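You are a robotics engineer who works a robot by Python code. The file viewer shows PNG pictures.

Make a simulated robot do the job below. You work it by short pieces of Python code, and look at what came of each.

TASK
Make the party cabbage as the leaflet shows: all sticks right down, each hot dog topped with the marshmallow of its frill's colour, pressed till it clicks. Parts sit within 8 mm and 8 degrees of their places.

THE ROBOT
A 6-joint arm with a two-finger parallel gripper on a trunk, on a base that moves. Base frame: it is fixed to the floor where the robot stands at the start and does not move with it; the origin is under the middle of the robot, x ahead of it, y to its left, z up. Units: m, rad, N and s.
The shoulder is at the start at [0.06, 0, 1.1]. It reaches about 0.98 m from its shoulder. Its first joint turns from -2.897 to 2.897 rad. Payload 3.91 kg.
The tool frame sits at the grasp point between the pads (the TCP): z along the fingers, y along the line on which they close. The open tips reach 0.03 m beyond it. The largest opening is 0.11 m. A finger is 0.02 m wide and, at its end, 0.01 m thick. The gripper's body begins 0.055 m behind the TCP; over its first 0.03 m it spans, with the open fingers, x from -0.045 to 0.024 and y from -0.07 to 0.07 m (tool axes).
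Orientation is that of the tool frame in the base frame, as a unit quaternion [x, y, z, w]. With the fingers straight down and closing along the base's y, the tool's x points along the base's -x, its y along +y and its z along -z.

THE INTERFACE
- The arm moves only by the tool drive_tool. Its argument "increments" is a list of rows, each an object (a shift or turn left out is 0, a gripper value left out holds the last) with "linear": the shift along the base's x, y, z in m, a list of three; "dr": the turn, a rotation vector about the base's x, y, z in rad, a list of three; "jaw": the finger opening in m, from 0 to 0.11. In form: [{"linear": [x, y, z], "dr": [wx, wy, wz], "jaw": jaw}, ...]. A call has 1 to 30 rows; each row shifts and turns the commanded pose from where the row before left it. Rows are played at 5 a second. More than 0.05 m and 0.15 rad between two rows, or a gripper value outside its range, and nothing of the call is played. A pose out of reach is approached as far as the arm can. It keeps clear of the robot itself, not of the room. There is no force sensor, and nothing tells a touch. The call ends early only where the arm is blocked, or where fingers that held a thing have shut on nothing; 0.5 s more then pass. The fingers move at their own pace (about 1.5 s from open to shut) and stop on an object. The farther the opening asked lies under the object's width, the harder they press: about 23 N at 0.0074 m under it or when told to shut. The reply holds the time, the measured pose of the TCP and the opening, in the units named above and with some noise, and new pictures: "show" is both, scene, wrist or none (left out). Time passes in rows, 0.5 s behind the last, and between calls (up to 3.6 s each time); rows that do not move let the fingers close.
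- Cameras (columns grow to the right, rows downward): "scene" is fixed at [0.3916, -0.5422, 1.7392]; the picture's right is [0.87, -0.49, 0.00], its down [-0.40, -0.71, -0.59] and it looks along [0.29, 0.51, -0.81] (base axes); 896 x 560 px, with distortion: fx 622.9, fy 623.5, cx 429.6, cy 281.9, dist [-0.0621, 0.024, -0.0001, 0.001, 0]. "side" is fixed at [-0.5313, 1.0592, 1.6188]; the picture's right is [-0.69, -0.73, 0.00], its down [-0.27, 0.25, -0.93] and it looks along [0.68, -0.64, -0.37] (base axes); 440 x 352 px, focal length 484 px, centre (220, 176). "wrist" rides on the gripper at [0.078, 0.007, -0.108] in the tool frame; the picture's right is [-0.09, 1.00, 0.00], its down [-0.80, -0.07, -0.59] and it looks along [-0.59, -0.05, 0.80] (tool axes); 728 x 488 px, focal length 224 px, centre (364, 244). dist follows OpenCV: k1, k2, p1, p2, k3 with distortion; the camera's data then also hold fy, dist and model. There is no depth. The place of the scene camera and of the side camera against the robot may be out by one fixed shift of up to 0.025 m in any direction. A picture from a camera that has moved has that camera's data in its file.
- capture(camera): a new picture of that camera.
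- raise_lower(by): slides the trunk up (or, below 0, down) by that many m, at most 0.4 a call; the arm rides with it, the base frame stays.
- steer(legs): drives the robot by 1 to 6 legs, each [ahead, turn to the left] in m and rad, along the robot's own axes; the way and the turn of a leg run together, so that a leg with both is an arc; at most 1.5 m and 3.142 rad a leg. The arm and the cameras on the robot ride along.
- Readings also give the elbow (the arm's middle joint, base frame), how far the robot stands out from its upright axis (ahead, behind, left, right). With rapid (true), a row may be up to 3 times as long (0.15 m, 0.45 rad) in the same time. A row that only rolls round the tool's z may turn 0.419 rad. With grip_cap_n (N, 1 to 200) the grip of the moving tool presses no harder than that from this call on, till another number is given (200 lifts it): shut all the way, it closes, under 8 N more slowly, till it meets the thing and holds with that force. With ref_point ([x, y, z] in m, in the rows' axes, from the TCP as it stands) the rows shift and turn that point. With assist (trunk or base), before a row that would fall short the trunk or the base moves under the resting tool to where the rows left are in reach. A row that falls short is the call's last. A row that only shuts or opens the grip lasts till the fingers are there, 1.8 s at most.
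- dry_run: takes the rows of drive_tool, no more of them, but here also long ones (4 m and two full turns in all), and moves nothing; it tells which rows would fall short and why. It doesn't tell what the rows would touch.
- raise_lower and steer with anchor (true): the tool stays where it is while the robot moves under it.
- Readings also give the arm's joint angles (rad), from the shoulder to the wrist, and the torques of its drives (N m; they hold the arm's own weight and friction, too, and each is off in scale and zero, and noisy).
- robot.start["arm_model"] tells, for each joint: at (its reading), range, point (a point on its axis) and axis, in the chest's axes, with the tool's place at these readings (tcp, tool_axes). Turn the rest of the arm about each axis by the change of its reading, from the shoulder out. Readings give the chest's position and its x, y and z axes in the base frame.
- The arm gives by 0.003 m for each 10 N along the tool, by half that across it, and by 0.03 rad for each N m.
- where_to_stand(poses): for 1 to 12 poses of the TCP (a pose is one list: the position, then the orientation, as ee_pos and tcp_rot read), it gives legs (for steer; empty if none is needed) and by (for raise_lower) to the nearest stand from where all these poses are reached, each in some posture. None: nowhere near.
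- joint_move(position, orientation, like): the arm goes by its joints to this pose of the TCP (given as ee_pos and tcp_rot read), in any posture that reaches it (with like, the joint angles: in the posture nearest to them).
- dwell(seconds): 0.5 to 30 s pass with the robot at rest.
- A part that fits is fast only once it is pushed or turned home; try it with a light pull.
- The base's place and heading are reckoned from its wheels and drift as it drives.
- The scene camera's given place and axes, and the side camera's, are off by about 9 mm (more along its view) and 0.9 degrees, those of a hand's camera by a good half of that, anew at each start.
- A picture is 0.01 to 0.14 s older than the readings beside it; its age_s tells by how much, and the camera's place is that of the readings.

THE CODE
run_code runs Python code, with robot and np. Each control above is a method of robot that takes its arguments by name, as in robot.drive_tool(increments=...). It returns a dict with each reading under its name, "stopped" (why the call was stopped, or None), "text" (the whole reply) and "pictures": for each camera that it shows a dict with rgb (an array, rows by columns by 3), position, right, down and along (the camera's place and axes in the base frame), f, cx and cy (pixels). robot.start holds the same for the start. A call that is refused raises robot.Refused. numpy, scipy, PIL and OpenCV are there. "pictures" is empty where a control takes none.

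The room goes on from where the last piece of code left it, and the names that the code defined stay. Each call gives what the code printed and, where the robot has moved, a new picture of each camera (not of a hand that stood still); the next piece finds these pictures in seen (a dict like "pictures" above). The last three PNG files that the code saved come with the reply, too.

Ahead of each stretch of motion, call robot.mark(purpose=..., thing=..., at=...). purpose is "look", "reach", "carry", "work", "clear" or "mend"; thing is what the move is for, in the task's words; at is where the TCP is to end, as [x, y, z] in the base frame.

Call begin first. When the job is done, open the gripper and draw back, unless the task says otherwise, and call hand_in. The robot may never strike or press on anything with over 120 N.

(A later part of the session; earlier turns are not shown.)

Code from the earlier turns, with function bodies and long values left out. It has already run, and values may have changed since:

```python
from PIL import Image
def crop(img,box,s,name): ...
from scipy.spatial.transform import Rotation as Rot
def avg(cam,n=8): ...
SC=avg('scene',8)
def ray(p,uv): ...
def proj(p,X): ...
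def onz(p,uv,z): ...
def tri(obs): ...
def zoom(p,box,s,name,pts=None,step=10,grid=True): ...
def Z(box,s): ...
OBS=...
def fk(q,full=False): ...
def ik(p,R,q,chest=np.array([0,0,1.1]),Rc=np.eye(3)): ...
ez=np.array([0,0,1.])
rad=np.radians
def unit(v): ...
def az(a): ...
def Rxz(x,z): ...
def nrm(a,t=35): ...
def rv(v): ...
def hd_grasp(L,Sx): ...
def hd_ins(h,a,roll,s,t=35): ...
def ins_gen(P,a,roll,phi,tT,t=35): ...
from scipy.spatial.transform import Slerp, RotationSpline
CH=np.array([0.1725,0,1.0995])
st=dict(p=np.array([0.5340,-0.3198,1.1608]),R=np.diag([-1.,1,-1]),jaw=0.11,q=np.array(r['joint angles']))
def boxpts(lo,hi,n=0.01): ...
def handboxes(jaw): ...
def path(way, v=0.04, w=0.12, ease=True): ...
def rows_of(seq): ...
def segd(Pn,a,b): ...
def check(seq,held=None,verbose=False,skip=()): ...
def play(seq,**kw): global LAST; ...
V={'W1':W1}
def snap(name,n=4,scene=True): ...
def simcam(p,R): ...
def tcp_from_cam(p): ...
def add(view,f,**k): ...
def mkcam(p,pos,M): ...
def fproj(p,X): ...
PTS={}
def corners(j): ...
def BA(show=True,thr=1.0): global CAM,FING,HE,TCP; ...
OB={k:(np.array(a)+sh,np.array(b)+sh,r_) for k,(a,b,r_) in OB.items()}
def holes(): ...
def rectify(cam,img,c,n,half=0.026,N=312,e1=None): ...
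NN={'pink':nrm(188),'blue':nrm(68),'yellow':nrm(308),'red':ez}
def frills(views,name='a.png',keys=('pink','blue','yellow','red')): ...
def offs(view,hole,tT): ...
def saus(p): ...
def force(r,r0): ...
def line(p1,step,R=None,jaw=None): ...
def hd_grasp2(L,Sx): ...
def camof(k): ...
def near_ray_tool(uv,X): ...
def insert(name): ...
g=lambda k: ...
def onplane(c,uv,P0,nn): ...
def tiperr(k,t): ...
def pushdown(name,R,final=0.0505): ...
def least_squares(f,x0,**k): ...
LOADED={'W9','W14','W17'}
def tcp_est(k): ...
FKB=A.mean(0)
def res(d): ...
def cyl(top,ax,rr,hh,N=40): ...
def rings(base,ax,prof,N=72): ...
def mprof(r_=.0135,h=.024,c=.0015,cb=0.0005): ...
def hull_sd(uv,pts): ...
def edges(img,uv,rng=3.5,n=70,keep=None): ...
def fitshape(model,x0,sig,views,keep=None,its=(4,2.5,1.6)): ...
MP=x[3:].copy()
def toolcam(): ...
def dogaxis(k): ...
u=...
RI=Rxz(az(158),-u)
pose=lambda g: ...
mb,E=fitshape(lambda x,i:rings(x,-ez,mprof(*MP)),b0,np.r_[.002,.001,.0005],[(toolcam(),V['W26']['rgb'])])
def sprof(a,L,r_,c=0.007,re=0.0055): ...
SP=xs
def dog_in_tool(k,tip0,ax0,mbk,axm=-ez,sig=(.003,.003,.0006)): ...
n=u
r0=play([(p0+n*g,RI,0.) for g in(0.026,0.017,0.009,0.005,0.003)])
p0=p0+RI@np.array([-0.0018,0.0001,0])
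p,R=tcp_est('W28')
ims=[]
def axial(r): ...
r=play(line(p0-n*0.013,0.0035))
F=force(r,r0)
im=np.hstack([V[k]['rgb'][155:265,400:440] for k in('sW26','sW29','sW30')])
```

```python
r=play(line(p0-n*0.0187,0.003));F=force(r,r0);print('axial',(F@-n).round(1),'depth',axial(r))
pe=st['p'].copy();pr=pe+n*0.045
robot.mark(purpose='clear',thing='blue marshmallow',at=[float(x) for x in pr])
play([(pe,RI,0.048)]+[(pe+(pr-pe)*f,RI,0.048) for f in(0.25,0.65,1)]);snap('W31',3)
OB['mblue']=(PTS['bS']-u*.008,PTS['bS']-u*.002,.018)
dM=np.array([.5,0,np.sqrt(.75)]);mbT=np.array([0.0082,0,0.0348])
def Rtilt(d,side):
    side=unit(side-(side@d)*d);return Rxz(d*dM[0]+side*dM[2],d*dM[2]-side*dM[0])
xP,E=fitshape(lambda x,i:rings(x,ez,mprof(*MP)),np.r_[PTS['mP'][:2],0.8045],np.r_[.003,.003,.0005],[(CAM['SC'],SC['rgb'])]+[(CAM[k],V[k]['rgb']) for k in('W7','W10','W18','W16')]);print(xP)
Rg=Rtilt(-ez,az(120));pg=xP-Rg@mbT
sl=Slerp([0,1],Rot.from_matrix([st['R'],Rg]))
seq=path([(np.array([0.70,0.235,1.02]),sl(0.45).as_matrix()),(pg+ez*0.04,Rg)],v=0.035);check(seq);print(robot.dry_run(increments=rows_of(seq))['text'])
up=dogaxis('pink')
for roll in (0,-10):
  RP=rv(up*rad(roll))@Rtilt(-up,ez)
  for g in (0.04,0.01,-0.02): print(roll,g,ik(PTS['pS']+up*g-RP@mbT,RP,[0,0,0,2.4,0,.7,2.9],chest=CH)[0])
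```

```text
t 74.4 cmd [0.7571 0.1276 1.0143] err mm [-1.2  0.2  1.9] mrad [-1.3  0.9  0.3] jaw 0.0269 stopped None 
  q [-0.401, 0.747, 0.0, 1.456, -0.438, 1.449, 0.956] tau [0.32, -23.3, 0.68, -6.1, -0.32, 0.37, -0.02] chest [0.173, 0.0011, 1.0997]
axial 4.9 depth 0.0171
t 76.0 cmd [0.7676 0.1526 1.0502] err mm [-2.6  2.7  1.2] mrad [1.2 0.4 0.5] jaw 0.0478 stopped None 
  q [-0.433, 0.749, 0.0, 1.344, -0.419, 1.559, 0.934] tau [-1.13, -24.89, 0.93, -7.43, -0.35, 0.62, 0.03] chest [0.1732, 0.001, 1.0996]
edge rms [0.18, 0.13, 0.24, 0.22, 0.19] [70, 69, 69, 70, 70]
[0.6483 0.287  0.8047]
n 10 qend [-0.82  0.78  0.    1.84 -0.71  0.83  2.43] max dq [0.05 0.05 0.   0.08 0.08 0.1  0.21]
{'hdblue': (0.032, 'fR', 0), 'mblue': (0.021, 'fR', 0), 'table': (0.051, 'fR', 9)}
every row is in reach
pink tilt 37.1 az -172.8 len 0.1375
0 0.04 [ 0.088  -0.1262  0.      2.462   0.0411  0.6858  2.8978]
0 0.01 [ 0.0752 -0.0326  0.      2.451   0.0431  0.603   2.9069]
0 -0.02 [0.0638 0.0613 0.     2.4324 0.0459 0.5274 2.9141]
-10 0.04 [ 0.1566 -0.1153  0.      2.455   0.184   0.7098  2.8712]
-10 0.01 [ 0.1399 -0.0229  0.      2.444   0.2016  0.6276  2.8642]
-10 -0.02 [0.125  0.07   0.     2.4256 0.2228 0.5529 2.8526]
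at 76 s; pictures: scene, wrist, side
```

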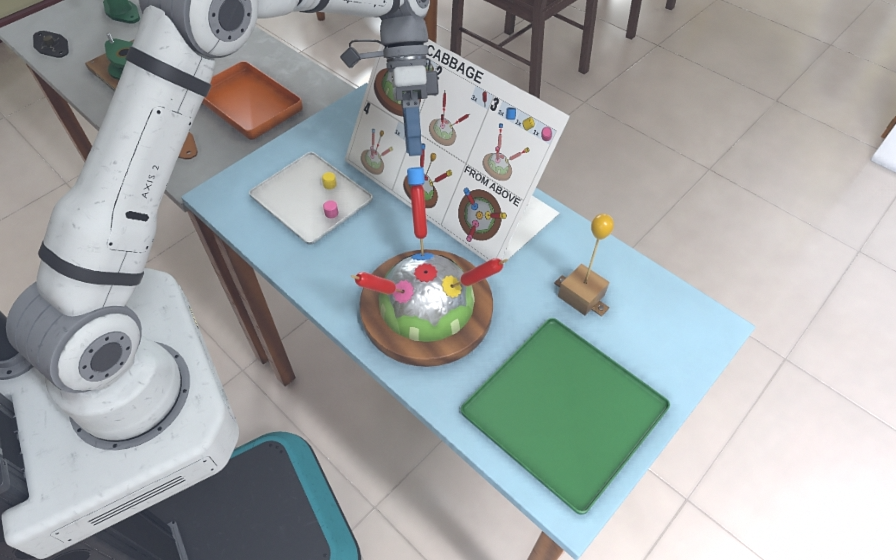

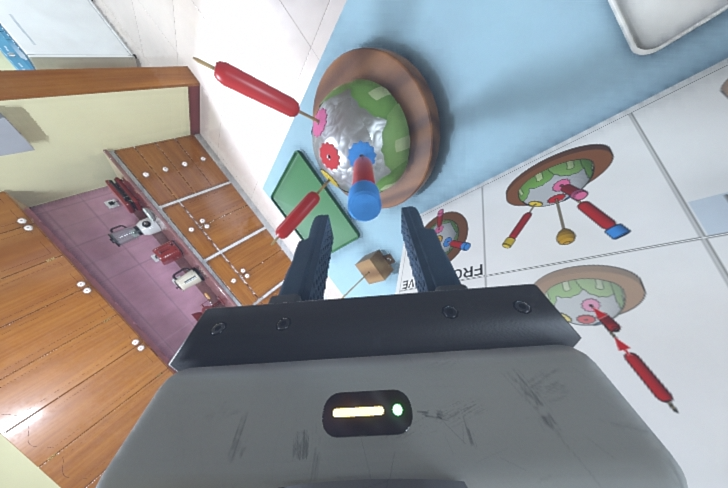

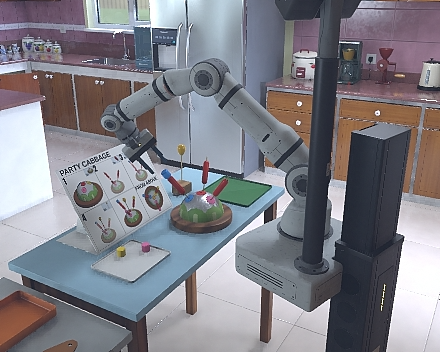

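```python
seq=path([(np.array([0.71,0.23,1.05]),sl(0.35).as_matrix()),(pg+ez*0.04,Rg)],v=0.035,w=0.1);check(seq)
robot.mark(purpose='reach',thing='pink marshmallow',at=[float(x) for x in pg])
play(seq);snap('W32');tiperr('W32',mbT)
c=camof('W32')
x,E=fitshape(lambda x,i:rings(x,ez,mprof(*MP)),xP,np.r_[.004,.004,.0005],[(c,V['W32']['rgb'])],its=(5,3,1.6));print(x,x-xP)
p,R=tcp_est('W32');corr=x-(p+R@mbT);print(corr)
zoom(V['W32'],(300,110,440,260),7,'a.png',pts=E[0])
```

```text
n 12 qend [-0.82  0.78  0.    1.84 -0.71  0.83  2.43] max dq [0.05 0.05 0.   0.05 0.08 0.09 0.19]
{'hdblue': (0.033, 'fR', 0), 'mblue': (0.022, 'fR', 0), 'table': (0.051, 'fR', 11)}
t 78.9 cmd [0.6432 0.2959 0.8789] err mm [-2.7 -1.2  0. ] mrad [-0.4  3.7  4.2] jaw 0.0478 stopped None 
  q [-0.822, 0.775, 0.0, 1.843, -0.703, 0.827, 2.428] tau [-0.83, -23.41, 0.81, -5.37, -0.1, 0.38, -0.05] chest [0.173, 0.0009, 1.0997]
W32 tip err cam [-3.3 -1.4  0.1] fk [-2.3  0.6  1. ] read [-2.7 -1.2 -0. ]
edge rms [0.08] [68]
[0.649  0.2874 0.8056] [0.0007 0.0004 0.0009]
[ 0.0025  0.0008 -0.0394]
at 79 s; pictures: scene, wrist, side, a.png
```

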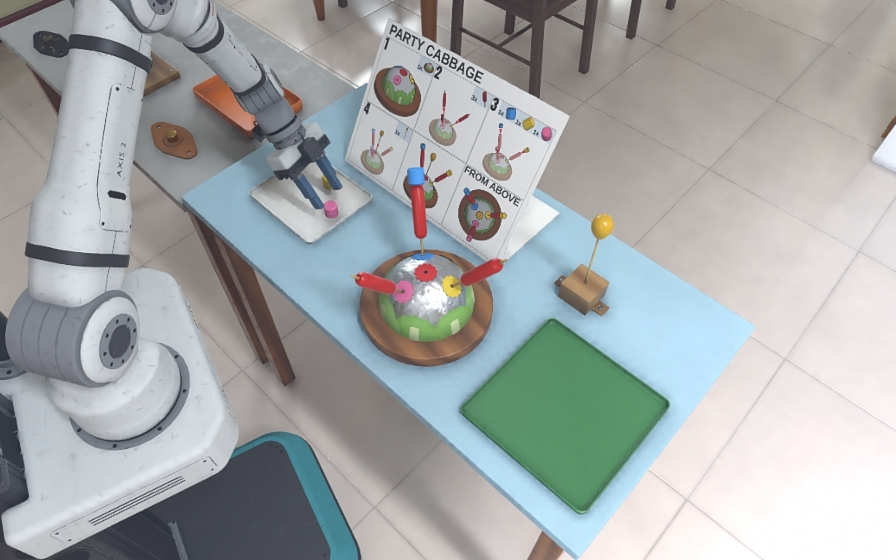

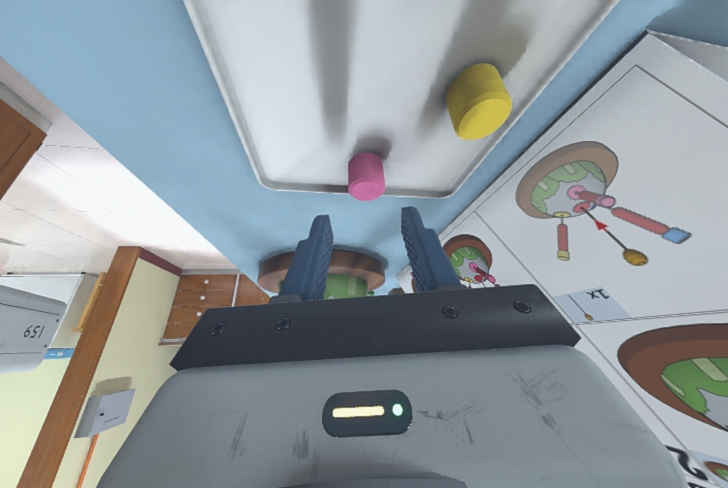

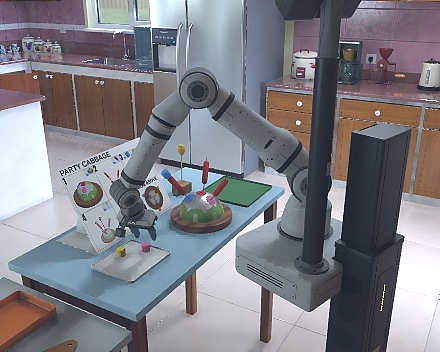

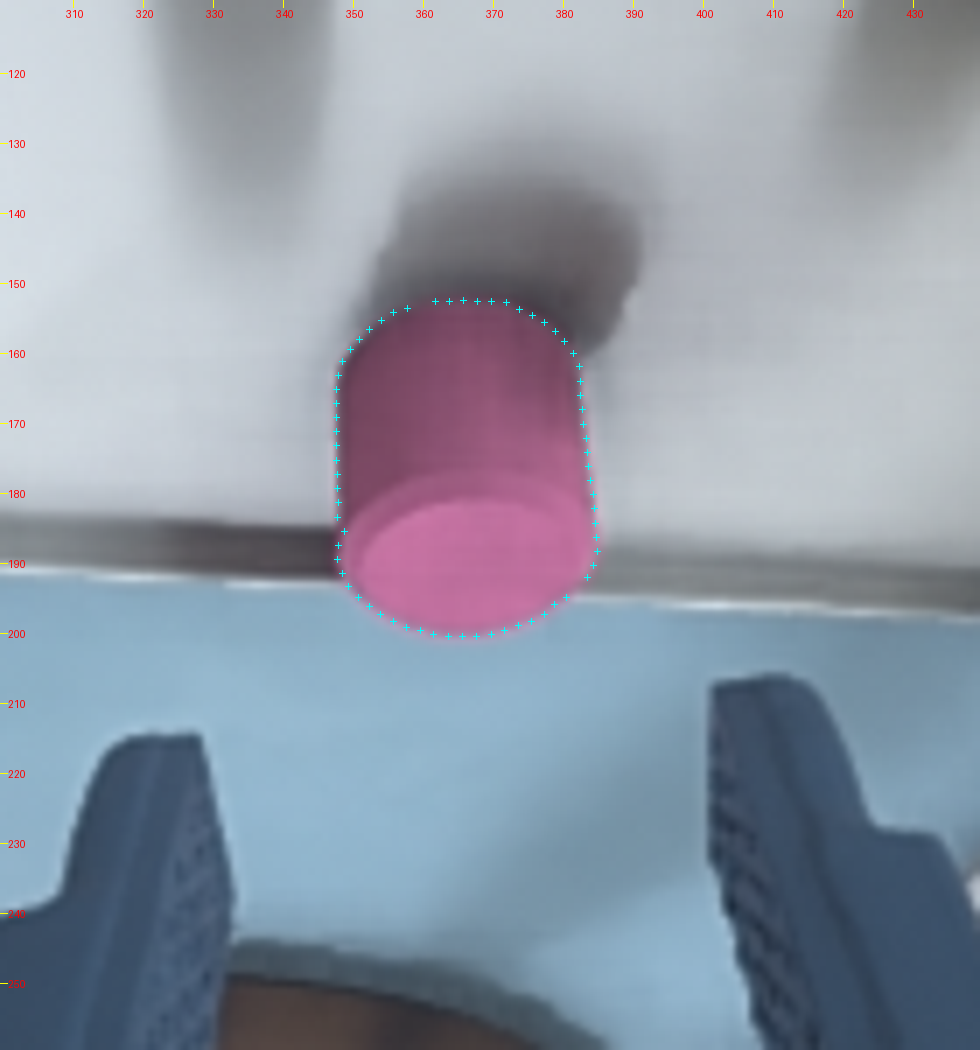

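```python
pg=st['p']+corr
play(path([(pg,Rg,0.04)],v=0.018)+[(pg,Rg,0.0)]);snap('W33');tiperr('W33',mbT)
p,R=tcp_est('W33');b0=R.T@(x-p);aM=R.T@ez;aM[1]=0;aM=unit(aM);print('expected',b0,aM);b0[1]=0
mb,E=fitshape(lambda x,i:rings(x,aM,mprof(*MP)),b0,np.r_[.001,.001,.0007],[(toolcam(),V['W33']['rgb'])]);print(mb)
zoom(V['W33'],(330,185,405,260),13,'a.png',pts=E[0])
del OBS['bS']['W26']
BA(['pS','yS'],thr=1.5)
def fitdog(k,views):
    piv=PTS[k]-NN[k]*0.023;t0=PTS[k[0]+'S']
    x,E=fitshape(lambda x,i:rings(x,unit(piv-x),sprof(*SP)),t0,np.r_[.002,.002,.002],[(CAM['SC'] if v[0]=='s' else CAM[v],V[v]['rgb']) for v in views],its=(2.5,1.6));print(k,x,(x-t0)*1e3);return x,unit(x-piv)
tip,u=fitdog('pink',['sW24','W18','W26']);tipY,uY=fitdog('yellow',['sW24','W23','W26'])
RI=rv(u*rad(-5))@Rtilt(-u,ez);pose=lambda g:tip+u*g-RI@mb
sl=Slerp([0,1],Rot.from_matrix([Rg,RI]))
way=[(pg+ez*0.06,Rg),(np.array([0.585,0.15,1.04]),sl(0.5).as_matrix()),(pose(0.04),RI),(pose(0.018),RI)]
seq=path(way)+[(pose(0.013),RI,0.),(pose(0.012),RI,0.)];check(seq,(mb,mb+aM*.024,.014));check([(pose(0.03),RI,0.03),(pose(-0.02),RI,0.05)],skip=('hdpink',));print(robot.dry_run(increments=rows_of(seq))['text'])
print([float(round(np.linalg.norm(p+R@mb-tip),3)) for p,R,j in seq])
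```

```text
t 80.8 cmd [0.6456 0.2967 0.8395] err mm [-2.8 -0.5  0.5] mrad [-1.5  6.6  5.1] jaw 0.026 stopped None 
  q [-0.82, 0.862, 0.0, 1.815, -0.74, 0.784, 2.478] tau [-1.29, -23.65, 0.83, -5.29, -0.2, 0.42, -0.03] chest [0.1731, 0.0009, 1.0997]
W33 tip err cam [-2.4 -0.4 -0.5] fk [-2.1  1.1  0.5] read [-3.  -0.5  0.5]
expected [ 0.0079 -0.0004  0.0348] [-0.4994  0.     -0.8664]
edge rms [0.19] [62]
[ 0.0072 -0.0001  0.0348]
nfev 9 cost 69.9
rms 0.37 he [  2.7  -2.4   2.2 -13.2   3.    9.5] +- [0.3 0.3 0.5 1.3 1.6 1.2] 
sc [ 24.4   7.3 -31.    7.8   5.5  -2.7] sd [  7.4  -5.1 -14.2   0.8  -3.2   0.4] fing [ 0.0002 -0.0019 -0.4422 -0.4012]
[('fing0', 'W2', [1.1, 1.7]), ('fing0', 'W2', [-0.5, 3.0]), ('fing0', 'W3', [1.8, -2.1])]
pS [ 0.5725 -0.0166  1.0029] [0.5 0.5 0.6]
yS [ 0.782  -0.1028  1.0027] [0.5 0.6 0.7]
{'W21': [-0.6, 0.6, -0.2, 0.4, 0.4, 0.0], 'W22': [0.4, -0.7, 0.0, -0.1, -0.1, 0.1], 'W23': [-0.4, 0.5, 0.4, 0.3, 0.2, 0.5], 'W26': [-0.1, -0.4, 0.0, -0.3, 0.3, -0.1]}
edge rms [0.25, 0.4, 0.25] [67, 59, 69]
pink [ 0.5722 -0.0165  1.0035] [-0.2761  0.0979  0.5593]
edge rms [0.28, 0.29, 0.31] [65, 70, 68]
yellow [ 0.7823 -0.1033  1.0033] [ 0.3333 -0.4349  0.6198]
n 24 qend [ 0.11 -0.03  0.    2.45  0.12  0.62  2.89] max dq [0.09 0.07 0.   0.05 0.06 0.05 0.05]
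{'hdpink': (-0.005, 'held', 23), 'table': (0.012, 'held', 0)}
n 2 qend [0.09 0.06 0.   2.43 0.14 0.54 2.89] max dq [0.94 0.95 0.   0.64 0.86 0.13 0.41]
{}
every row is in reach
[0.362, 0.347, 0.335, 0.321, 0.304, 0.283, 0.261, 0.238, 0.215, 0.193, 0.173, 0.155, 0.134, 0.111, 0.088, 0.066, 0.049, 0.04, 0.039, 0.04, 0.035, 0.018, 0.013, 0.012]
at 81 s; pictures: scene, wrist, side, a.png
```

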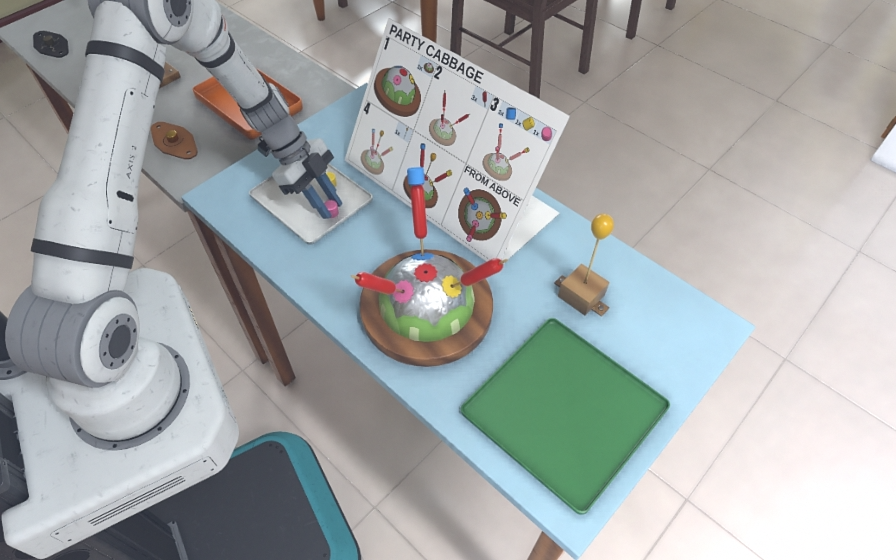

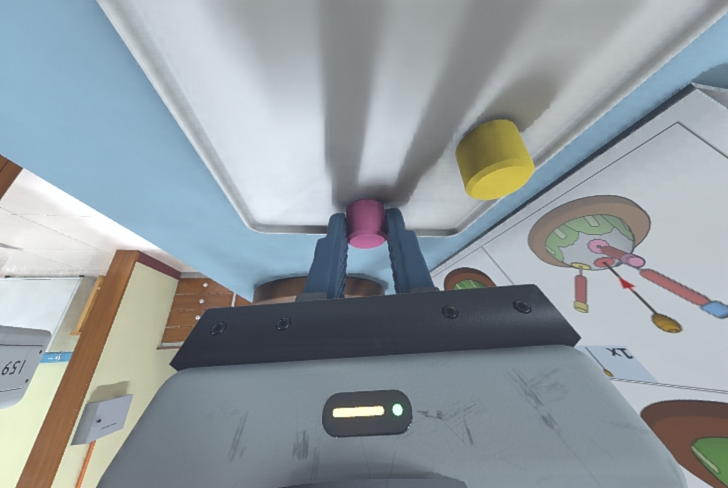

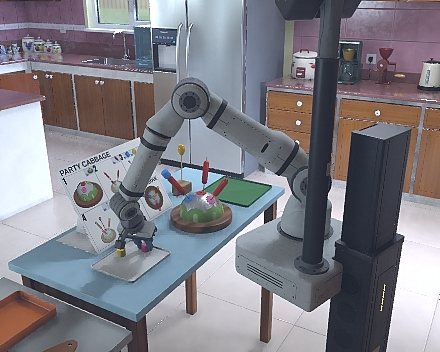

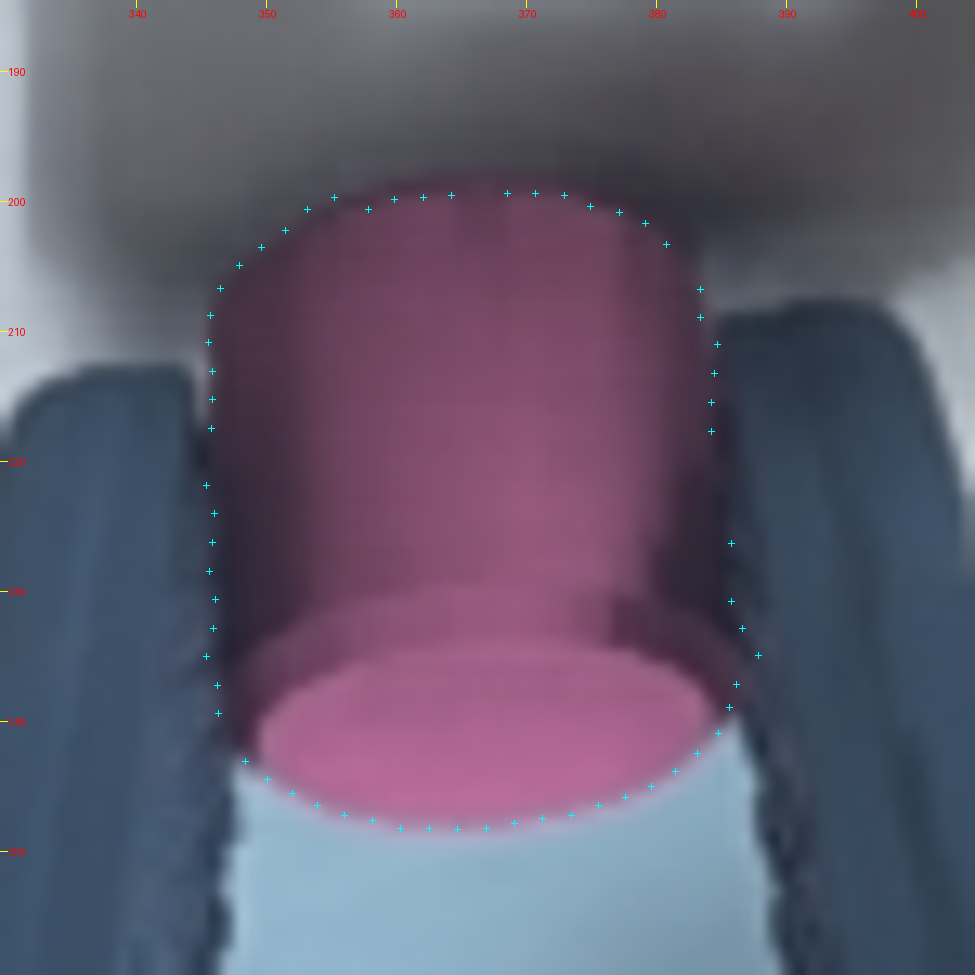

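```python
robot.mark(purpose='carry',thing='pink marshmallow',at=[float(x) for x in pose(-0.018)])
r0=play(seq);snap('W34');tiperr('W34',mb)
mb,E=fitshape(lambda x,i:rings(x,aM,mprof(*MP)),b0,np.r_[.0007,.001,.0007],[(toolcam(),V['W34']['rgb'])]);print(mb)
p,R=tcp_est('W34');d,E2=dog_in_tool('W34',R.T@(tip-p),R.T@-u,mb,aM,sig=(.001,.003,.0008))
zoom(V['W34'],(310,90,420,260),6.5,'a.png',pts=np.vstack([E[0],E2]))
zoom(V['sW34'],(315,245,385,305),15,'b.png',pts=np.vstack([fproj(CAM['SC'],p+rings(mb,aM,mprof(*MP)[1:3],16)@R.T),fproj(CAM['SC'],tip)]))
zoom(V['dW34'],(205,145,255,205),16,'c.png',pts=np.vstack([fproj(CAM['SD'],p+rings(mb,aM,mprof(*MP)[1:3],12)@R.T),fproj(CAM['SD'],tip)]))
```

```text
t 85.8 cmd [ 0.5537 -0.0198  1.0467] err mm [ 0.2  0.6 -1. ] mrad [-1.9 -3.3  5.9] jaw 0.026 stopped None 
  q [0.105, -0.038, 0.0, 2.452, 0.122, 0.614, 2.889] tau [-1.31, -9.14, 0.71, -7.01, 0.2, -0.15, -0.07] chest [0.1732, 0.0009, 1.0997]
W34 tip err cam [-0.8  2.  -0.8] fk [0.1 1.4 0.1] read [ 0.3  0.6 -1. ]
edge rms [0.15] [57]
[ 0.0082 -0.      0.0335]
edge rms [0.42] [68]
W34 tip - bottom centre (outline) mm [-1.09  0.95 11.83] prior [-1.22  0.65 12.41]
at 86 s; pictures: scene, wrist, side, a.png, b.png, c.png
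```

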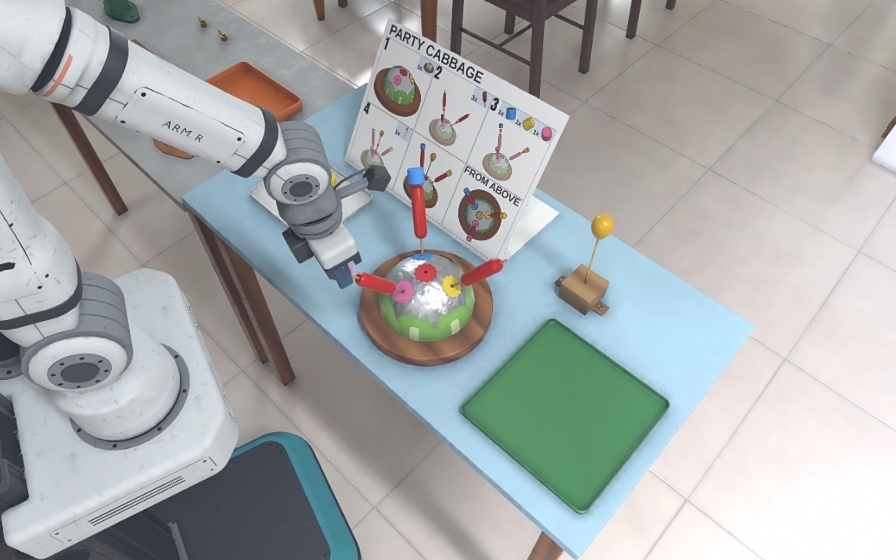

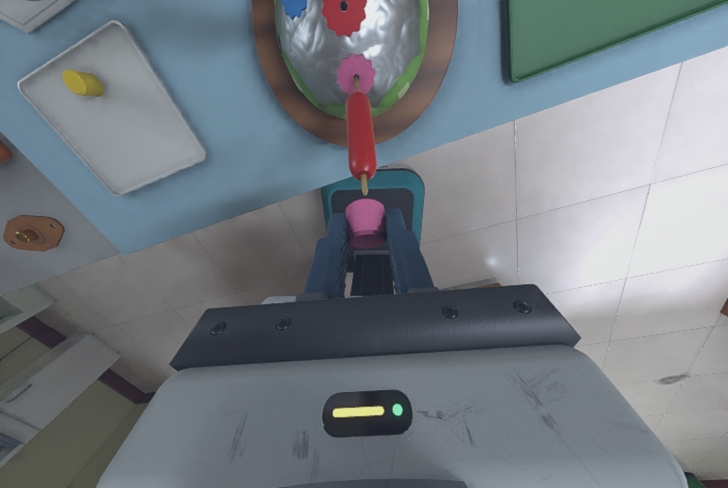

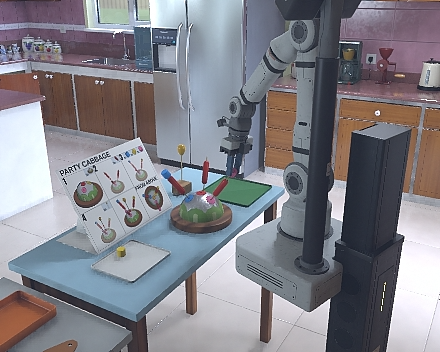

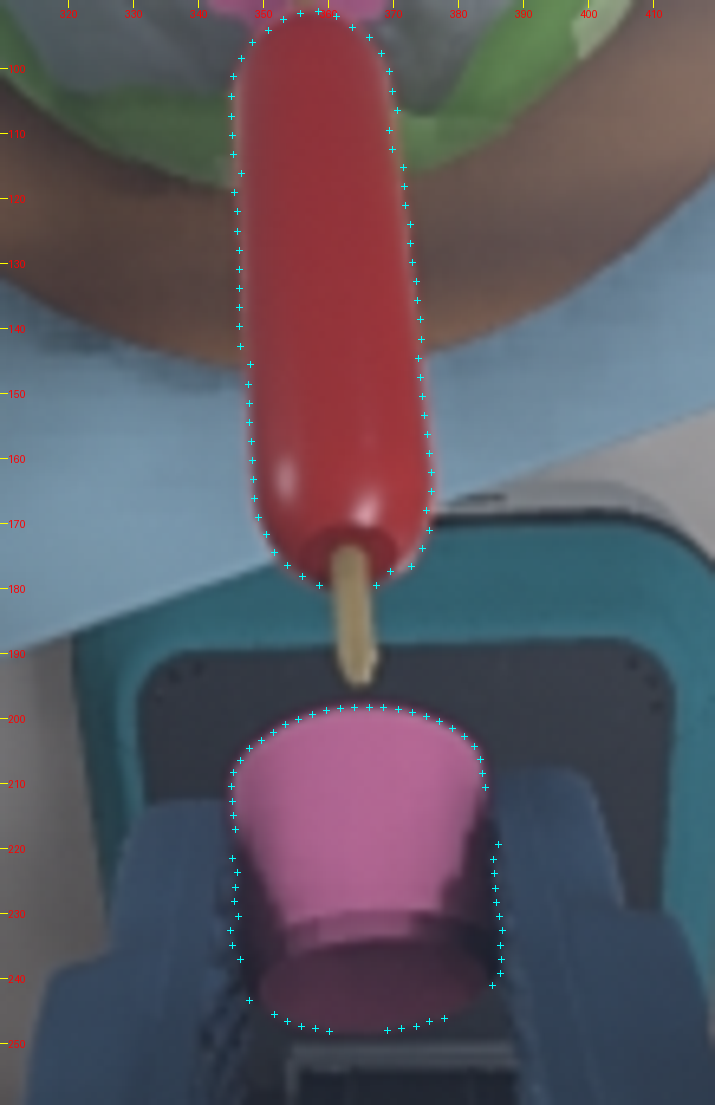

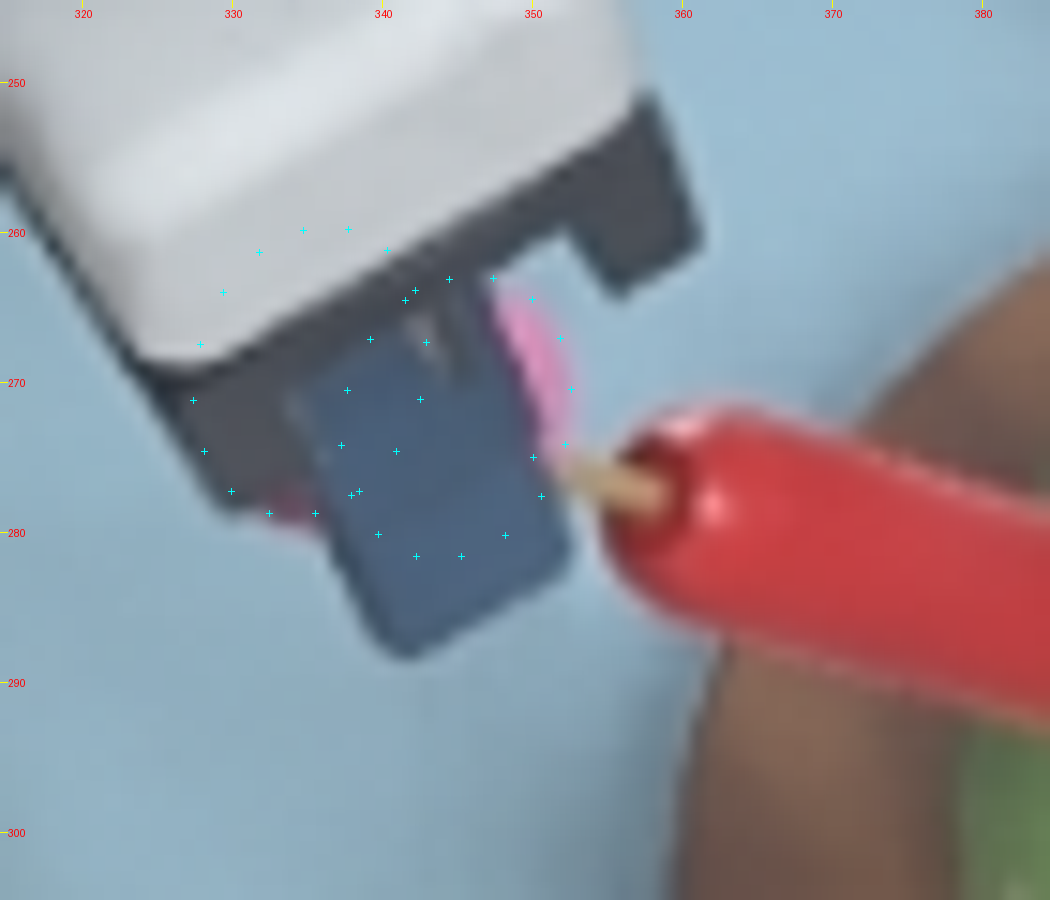

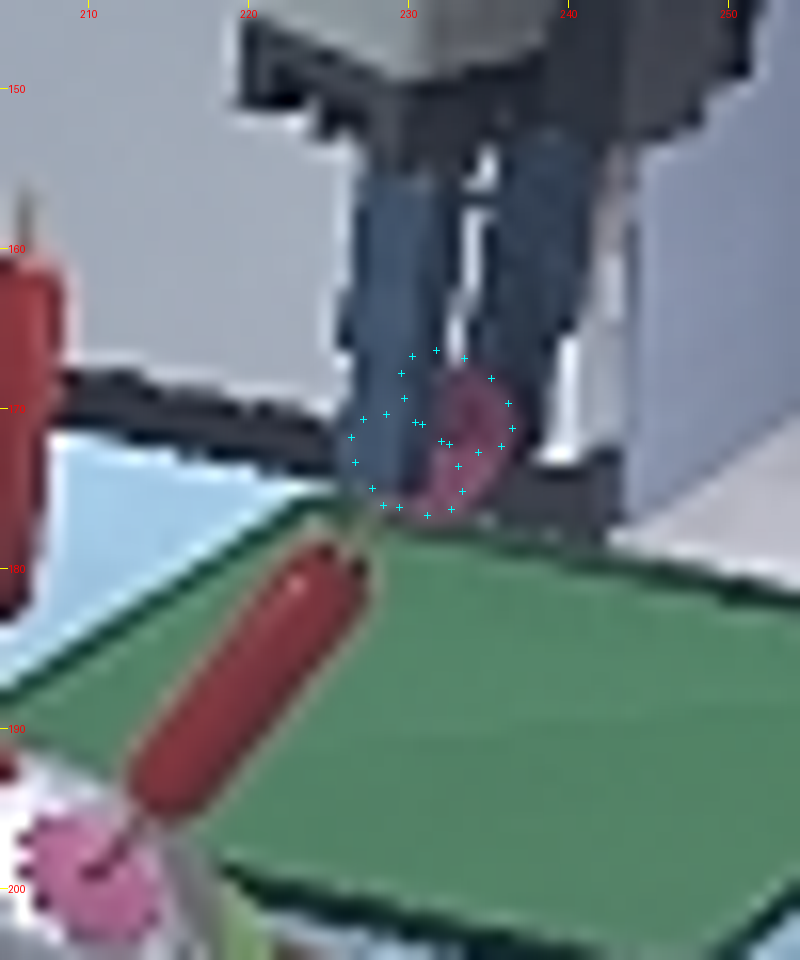

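```python
B=np.column_stack([np.cross([0,1,0],-aM),[0,1,0],-aM]);mb=np.array([0.0078,0,0.0343])
n=u;p0=st['p']+RI@B@np.array([-0.0003,0.0009,0.0113])
robot.mark(purpose='work',thing='pink marshmallow',at=[float(x) for x in p0-n*0.018])
r=play([(p0+n*g,RI,0.) for g in(0.008,0.004,0.0015,0.0,-0.002,-0.004)]);F=force(r,r0);print(F.round(1),F@-n);snap('W35',3)
p,R=tcp_est('W35');d,E=dog_in_tool('W35',R.T@(tip-p),R.T@-u,mb,aM,sig=(.001,.003,.0008))
if np.linalg.norm(F)<3:
    r=play([(p0-n*g,RI,0.) for g in(0.007,0.010,0.013,0.0155,0.018,0.020,0.022,0.024)]);F=force(r,r0);print(F.round(1),F@-n,'depth',axial(r));snap('W36',3);LOADED.add('W36')
    im=np.hstack([V[k]['rgb'][60:260,325:405] for k in('W34','W35','W36')]);Image.fromarray(im).resize((240*5,1000),Image.BICUBIC).save('a.png')
```

```text
t 87.4 cmd [ 0.5627 -0.0196  1.0343] err mm [-2.1 -0.3 -0.7] mrad [-1.9 -3.3  5.9] jaw 0.026 stopped None 
  q [0.105, 0.007, 0.0, 2.447, 0.131, 0.574, 2.88] tau [-1.45, -9.94, 0.44, -7.08, 0.05, -0.16, 0.06] chest [0.1731, 0.0009, 1.0997]
[-0.6 -0.8  1.6] -1.685679281714843
edge rms [0.42] [68]
W35 tip - bottom centre (outline) mm [ 1.22 -0.73 -3.82] prior [ 0.41 -0.91 -2.52]
t 89.1 cmd [ 0.5747 -0.0182  1.0183] err mm [-4.8 -0.7  3.7] mrad [ 0.1 -3.2  6. ] jaw 0.026 stopped None 
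  q [0.098, 0.059, 0.0, 2.433, 0.14, 0.541, 2.875] tau [-2.04, -6.22, 0.63, -7.29, 0.28, -1.58, 0.03] chest [0.171, 0.0002, 1.1007]
[  8.1   0.6 -11.8] 14.334362139491628 depth 0.0172
at 89 s; pictures: scene, wrist, side, a.png
```

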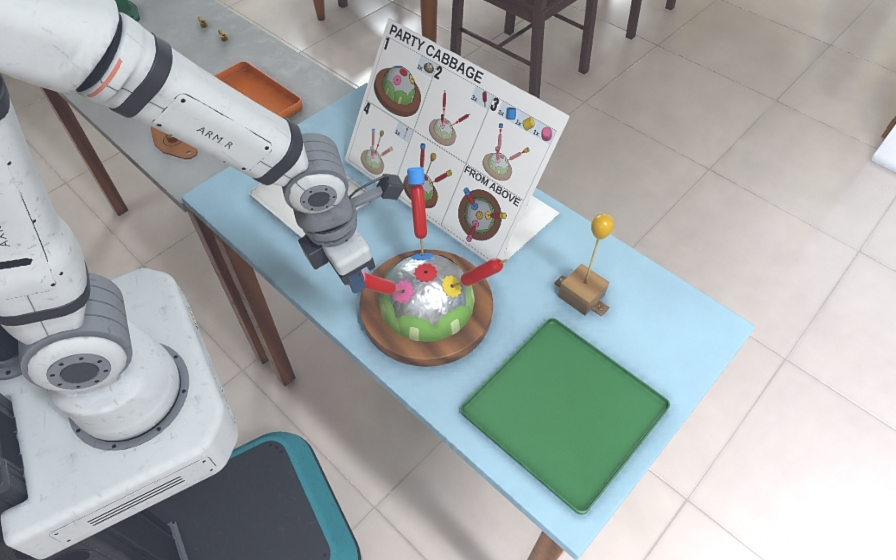

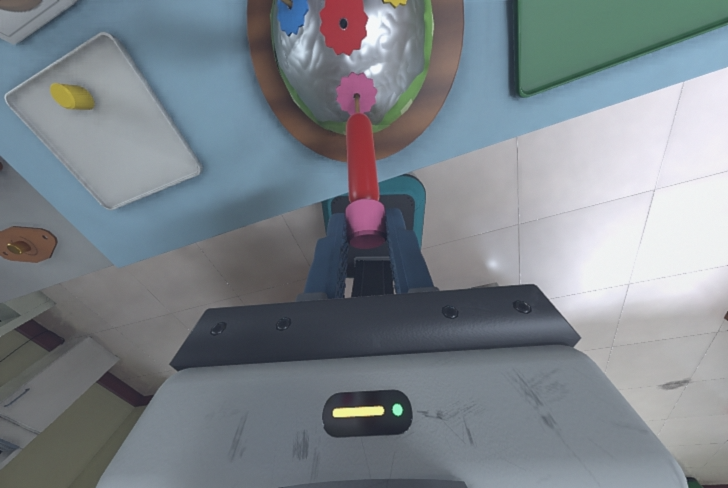

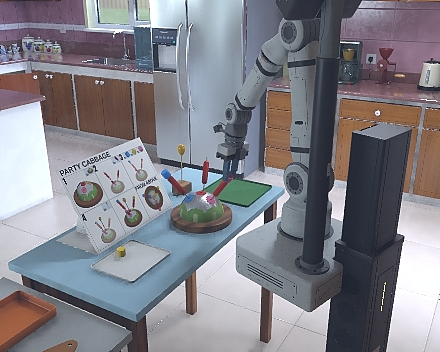

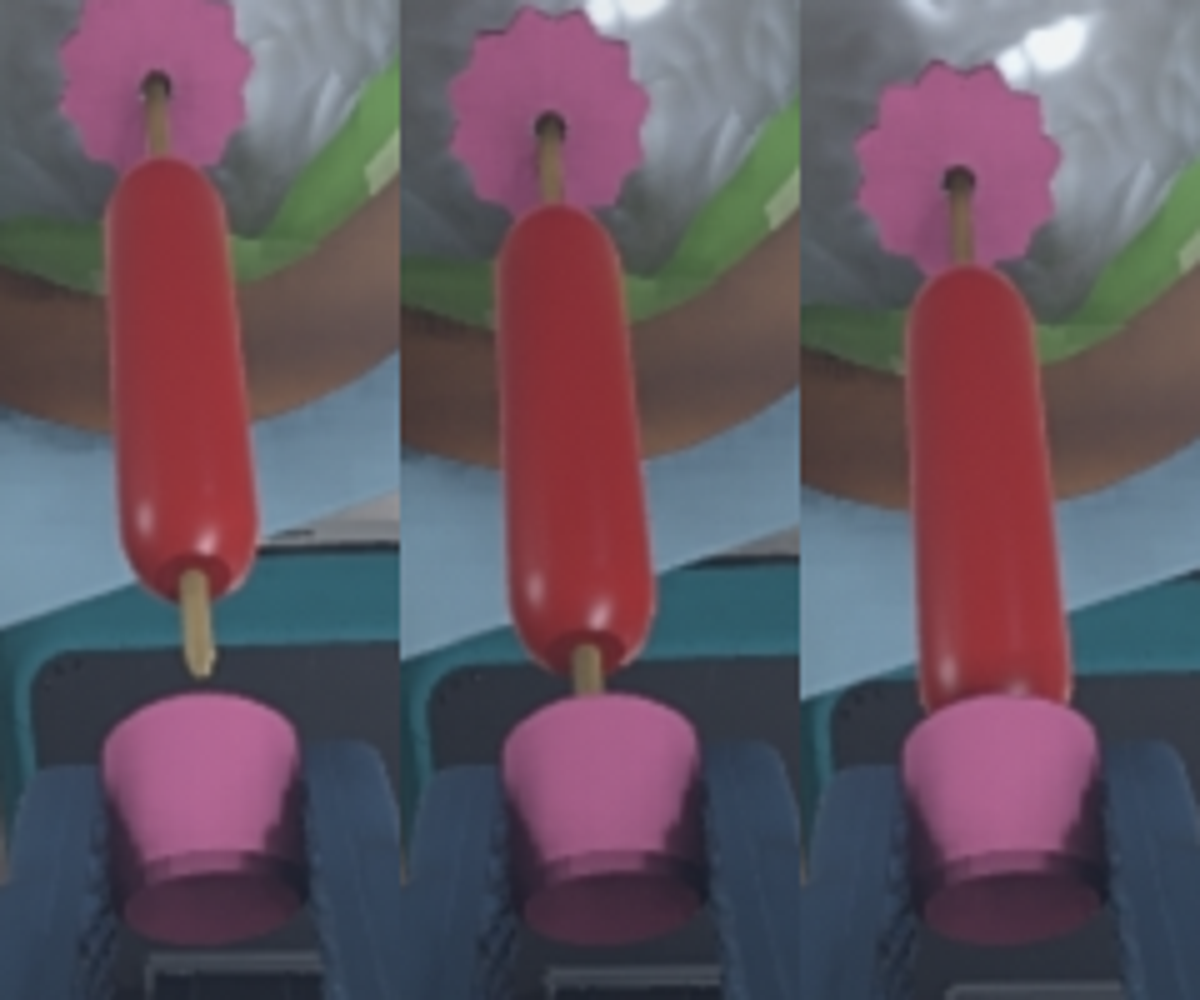

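```python
r=play(line(p0-n*0.0135,0.0035));F=force(r,r0);print('F',F.round(1),'axial',(F@-n).round(1),'depth',axial(r));snap('W37',3)
im=np.hstack([V[k]['rgb'][60:260,325:405] for k in('W36','W37')]);Image.fromarray(im).resize((160*5,1000),Image.BICUBIC).save('a.png')
for k in('W36','W37'):
    im=V[k]['rgb'].astype(float);print(k,(im[104:120,353:356,0]-im[104:120,353:356,2]).mean(1).round(),'hole row',88+np.argmin(im[88:104,353:360].sum(2).mean(1)))
```

```text
t 90.0 cmd [ 0.5684 -0.0189  1.0267] err mm [-1.   1.  -1.1] mrad [ 0.1 -3.2  6. ] jaw 0.026 stopped None 
  q [0.099, 0.038, 0.0, 2.442, 0.14, 0.548, 2.873] tau [-0.88, -10.13, 0.75, -6.44, -0.05, 0.1, 0.07] chest [0.1715, 0.0006, 1.1]
F [-2.3 -1.8  2.3] axial -3.3 depth 0.0128
W36 [26. 24. 24. 24. 24. 24. 24. 26. 31. 41. 54. 64. 70. 73. 75. 76.] hole row 96
W37 [24. 24. 25. 25. 24. 23. 20. 15. 15. 26. 45. 60. 68. 71. 73. 74.] hole row 93
at 90 s; pictures: scene, wrist, side, a.png
```

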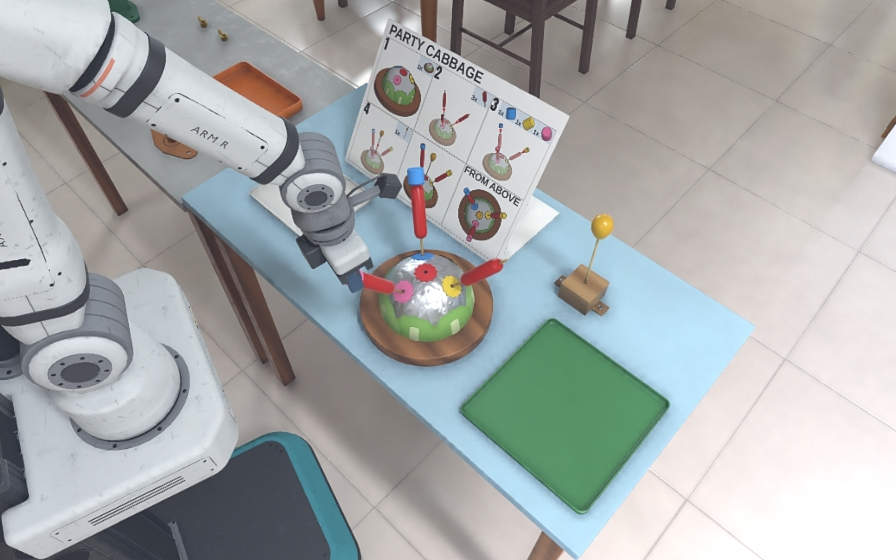

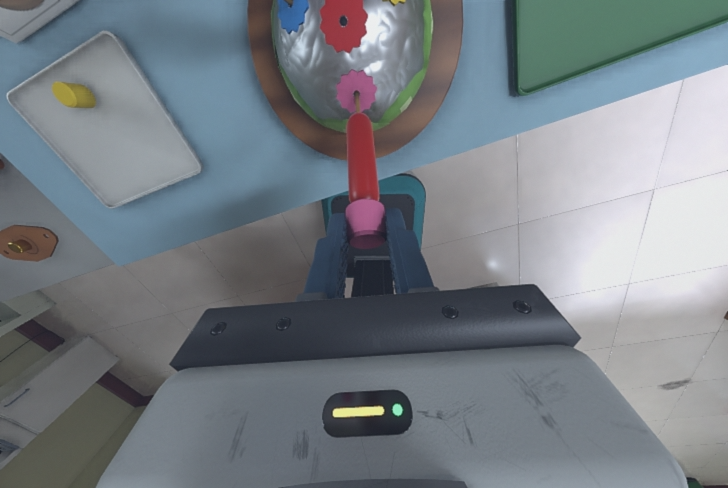

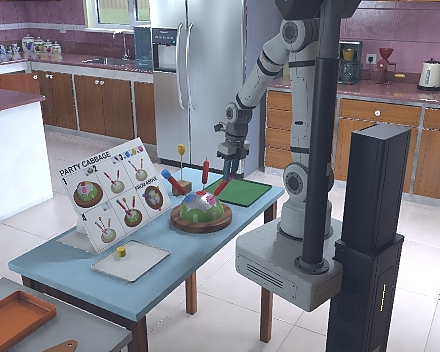

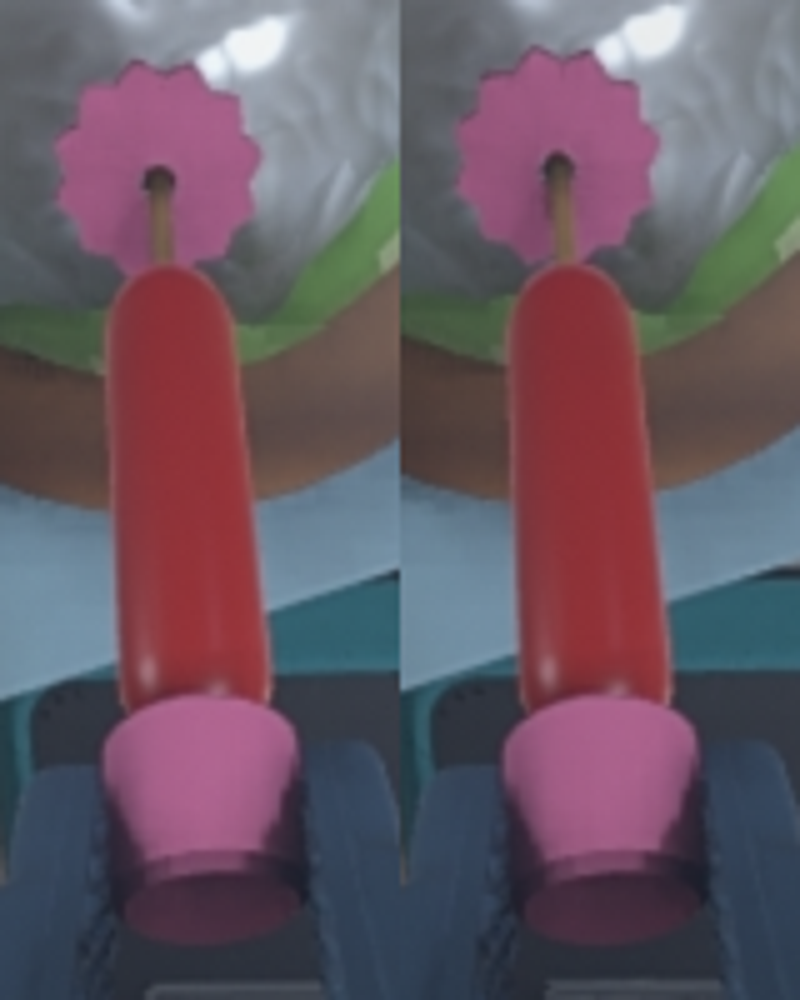

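```python
r=play(line(p0-n*0.0192,0.003));F=force(r,r0);print('axial',(F@-n).round(1),'depth',axial(r))
pe=st['p'].copy();pr=pe-RI[:,2]*0.05
robot.mark(purpose='clear',thing='pink marshmallow',at=[float(x) for x in pr])
play([(pe,RI,0.048)]+[(pe+(pr-pe)*f,RI,0.048) for f in(0.25,0.65,1)]);snap('W38',3)
OB['mpink']=(tip-u*.008,tip-u*.002,.018)
xY,E=fitshape(lambda x,i:rings(x,ez,mprof(*MP)),np.r_[PTS['mY'][:2],0.805],np.r_[.003,.003,.0005],[(CAM['SC'],SC['rgb'])]+[(camof(k),V[k]['rgb']) for k in('W7','W18','W32','W24')],its=(5,3,2));print(xY)
c=camof('W32');t_=az(17.3)
for uv,z in (((503,121),.805),((511,123),.811),((515,124),.811)): print((onz(c,uv,z)-xY)@t_)
zoom(V['W32'],(430,40,580,170),7,'a.png')
Rg=Rxz(az(150),-ez);mbT=np.array([0,0,0.0345]);pg=xY-Rg@mbT
sl=Slerp([0,1],Rot.from_matrix([st['R'],Rg]))
seq=path([(np.array([0.605,0.19,1.03]),sl(0.5).as_matrix()),(pg+ez*0.04,Rg,0.042)]);check(seq);print(robot.dry_run(increments=rows_of(seq))['text'])
```

```text
t 90.8 cmd [ 0.5718 -0.0185  1.0221] err mm [-1.7  0.6  0.3] mrad [ 2.1 -3.2  6.1] jaw 0.026 stopped None 
  q [0.099, 0.054, 0.0, 2.433, 0.143, 0.543, 2.869] tau [-0.96, -10.38, 0.7, -6.95, 0.01, -0.47, 0.06] chest [0.1713, 0.0006, 1.1001]
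axial -0.8 depth 0.0171
t 92.5 cmd [ 0.5658 -0.0214  1.0717] err mm [-2.2 -0.2  0.6] mrad [ 2.  -3.2  8.1] jaw 0.0476 stopped None 
  q [0.108, -0.065, 0.0, 2.388, 0.115, 0.707, 2.896] tau [-1.33, -7.98, 0.46, -7.71, 0.14, -0.16, -0.02] chest [0.1717, 0.0006, 1.1]
edge rms [0.23, 0.22, 0.31, 1.02, 0.16] [70, 70, 69, 56, 70]
[0.6781 0.3614 0.8045]
0.03373767006306442
0.03461720495849873
0.03776437540108143
n 24 qend [-0.68  0.8   0.    1.67 -0.    0.67  1.21] max dq [0.06 0.06 0.   0.06 0.01 0.   0.09]
{'leaf': (0.05, 'fL', 23), 'hdpink': (0.028, 'fL', 2), 'mpink': (0.018, 'fL', 2), 'table': (0.052, 'fR', 23)}
every row is in reach
at 93 s; pictures: scene, wrist, side, a.png
```

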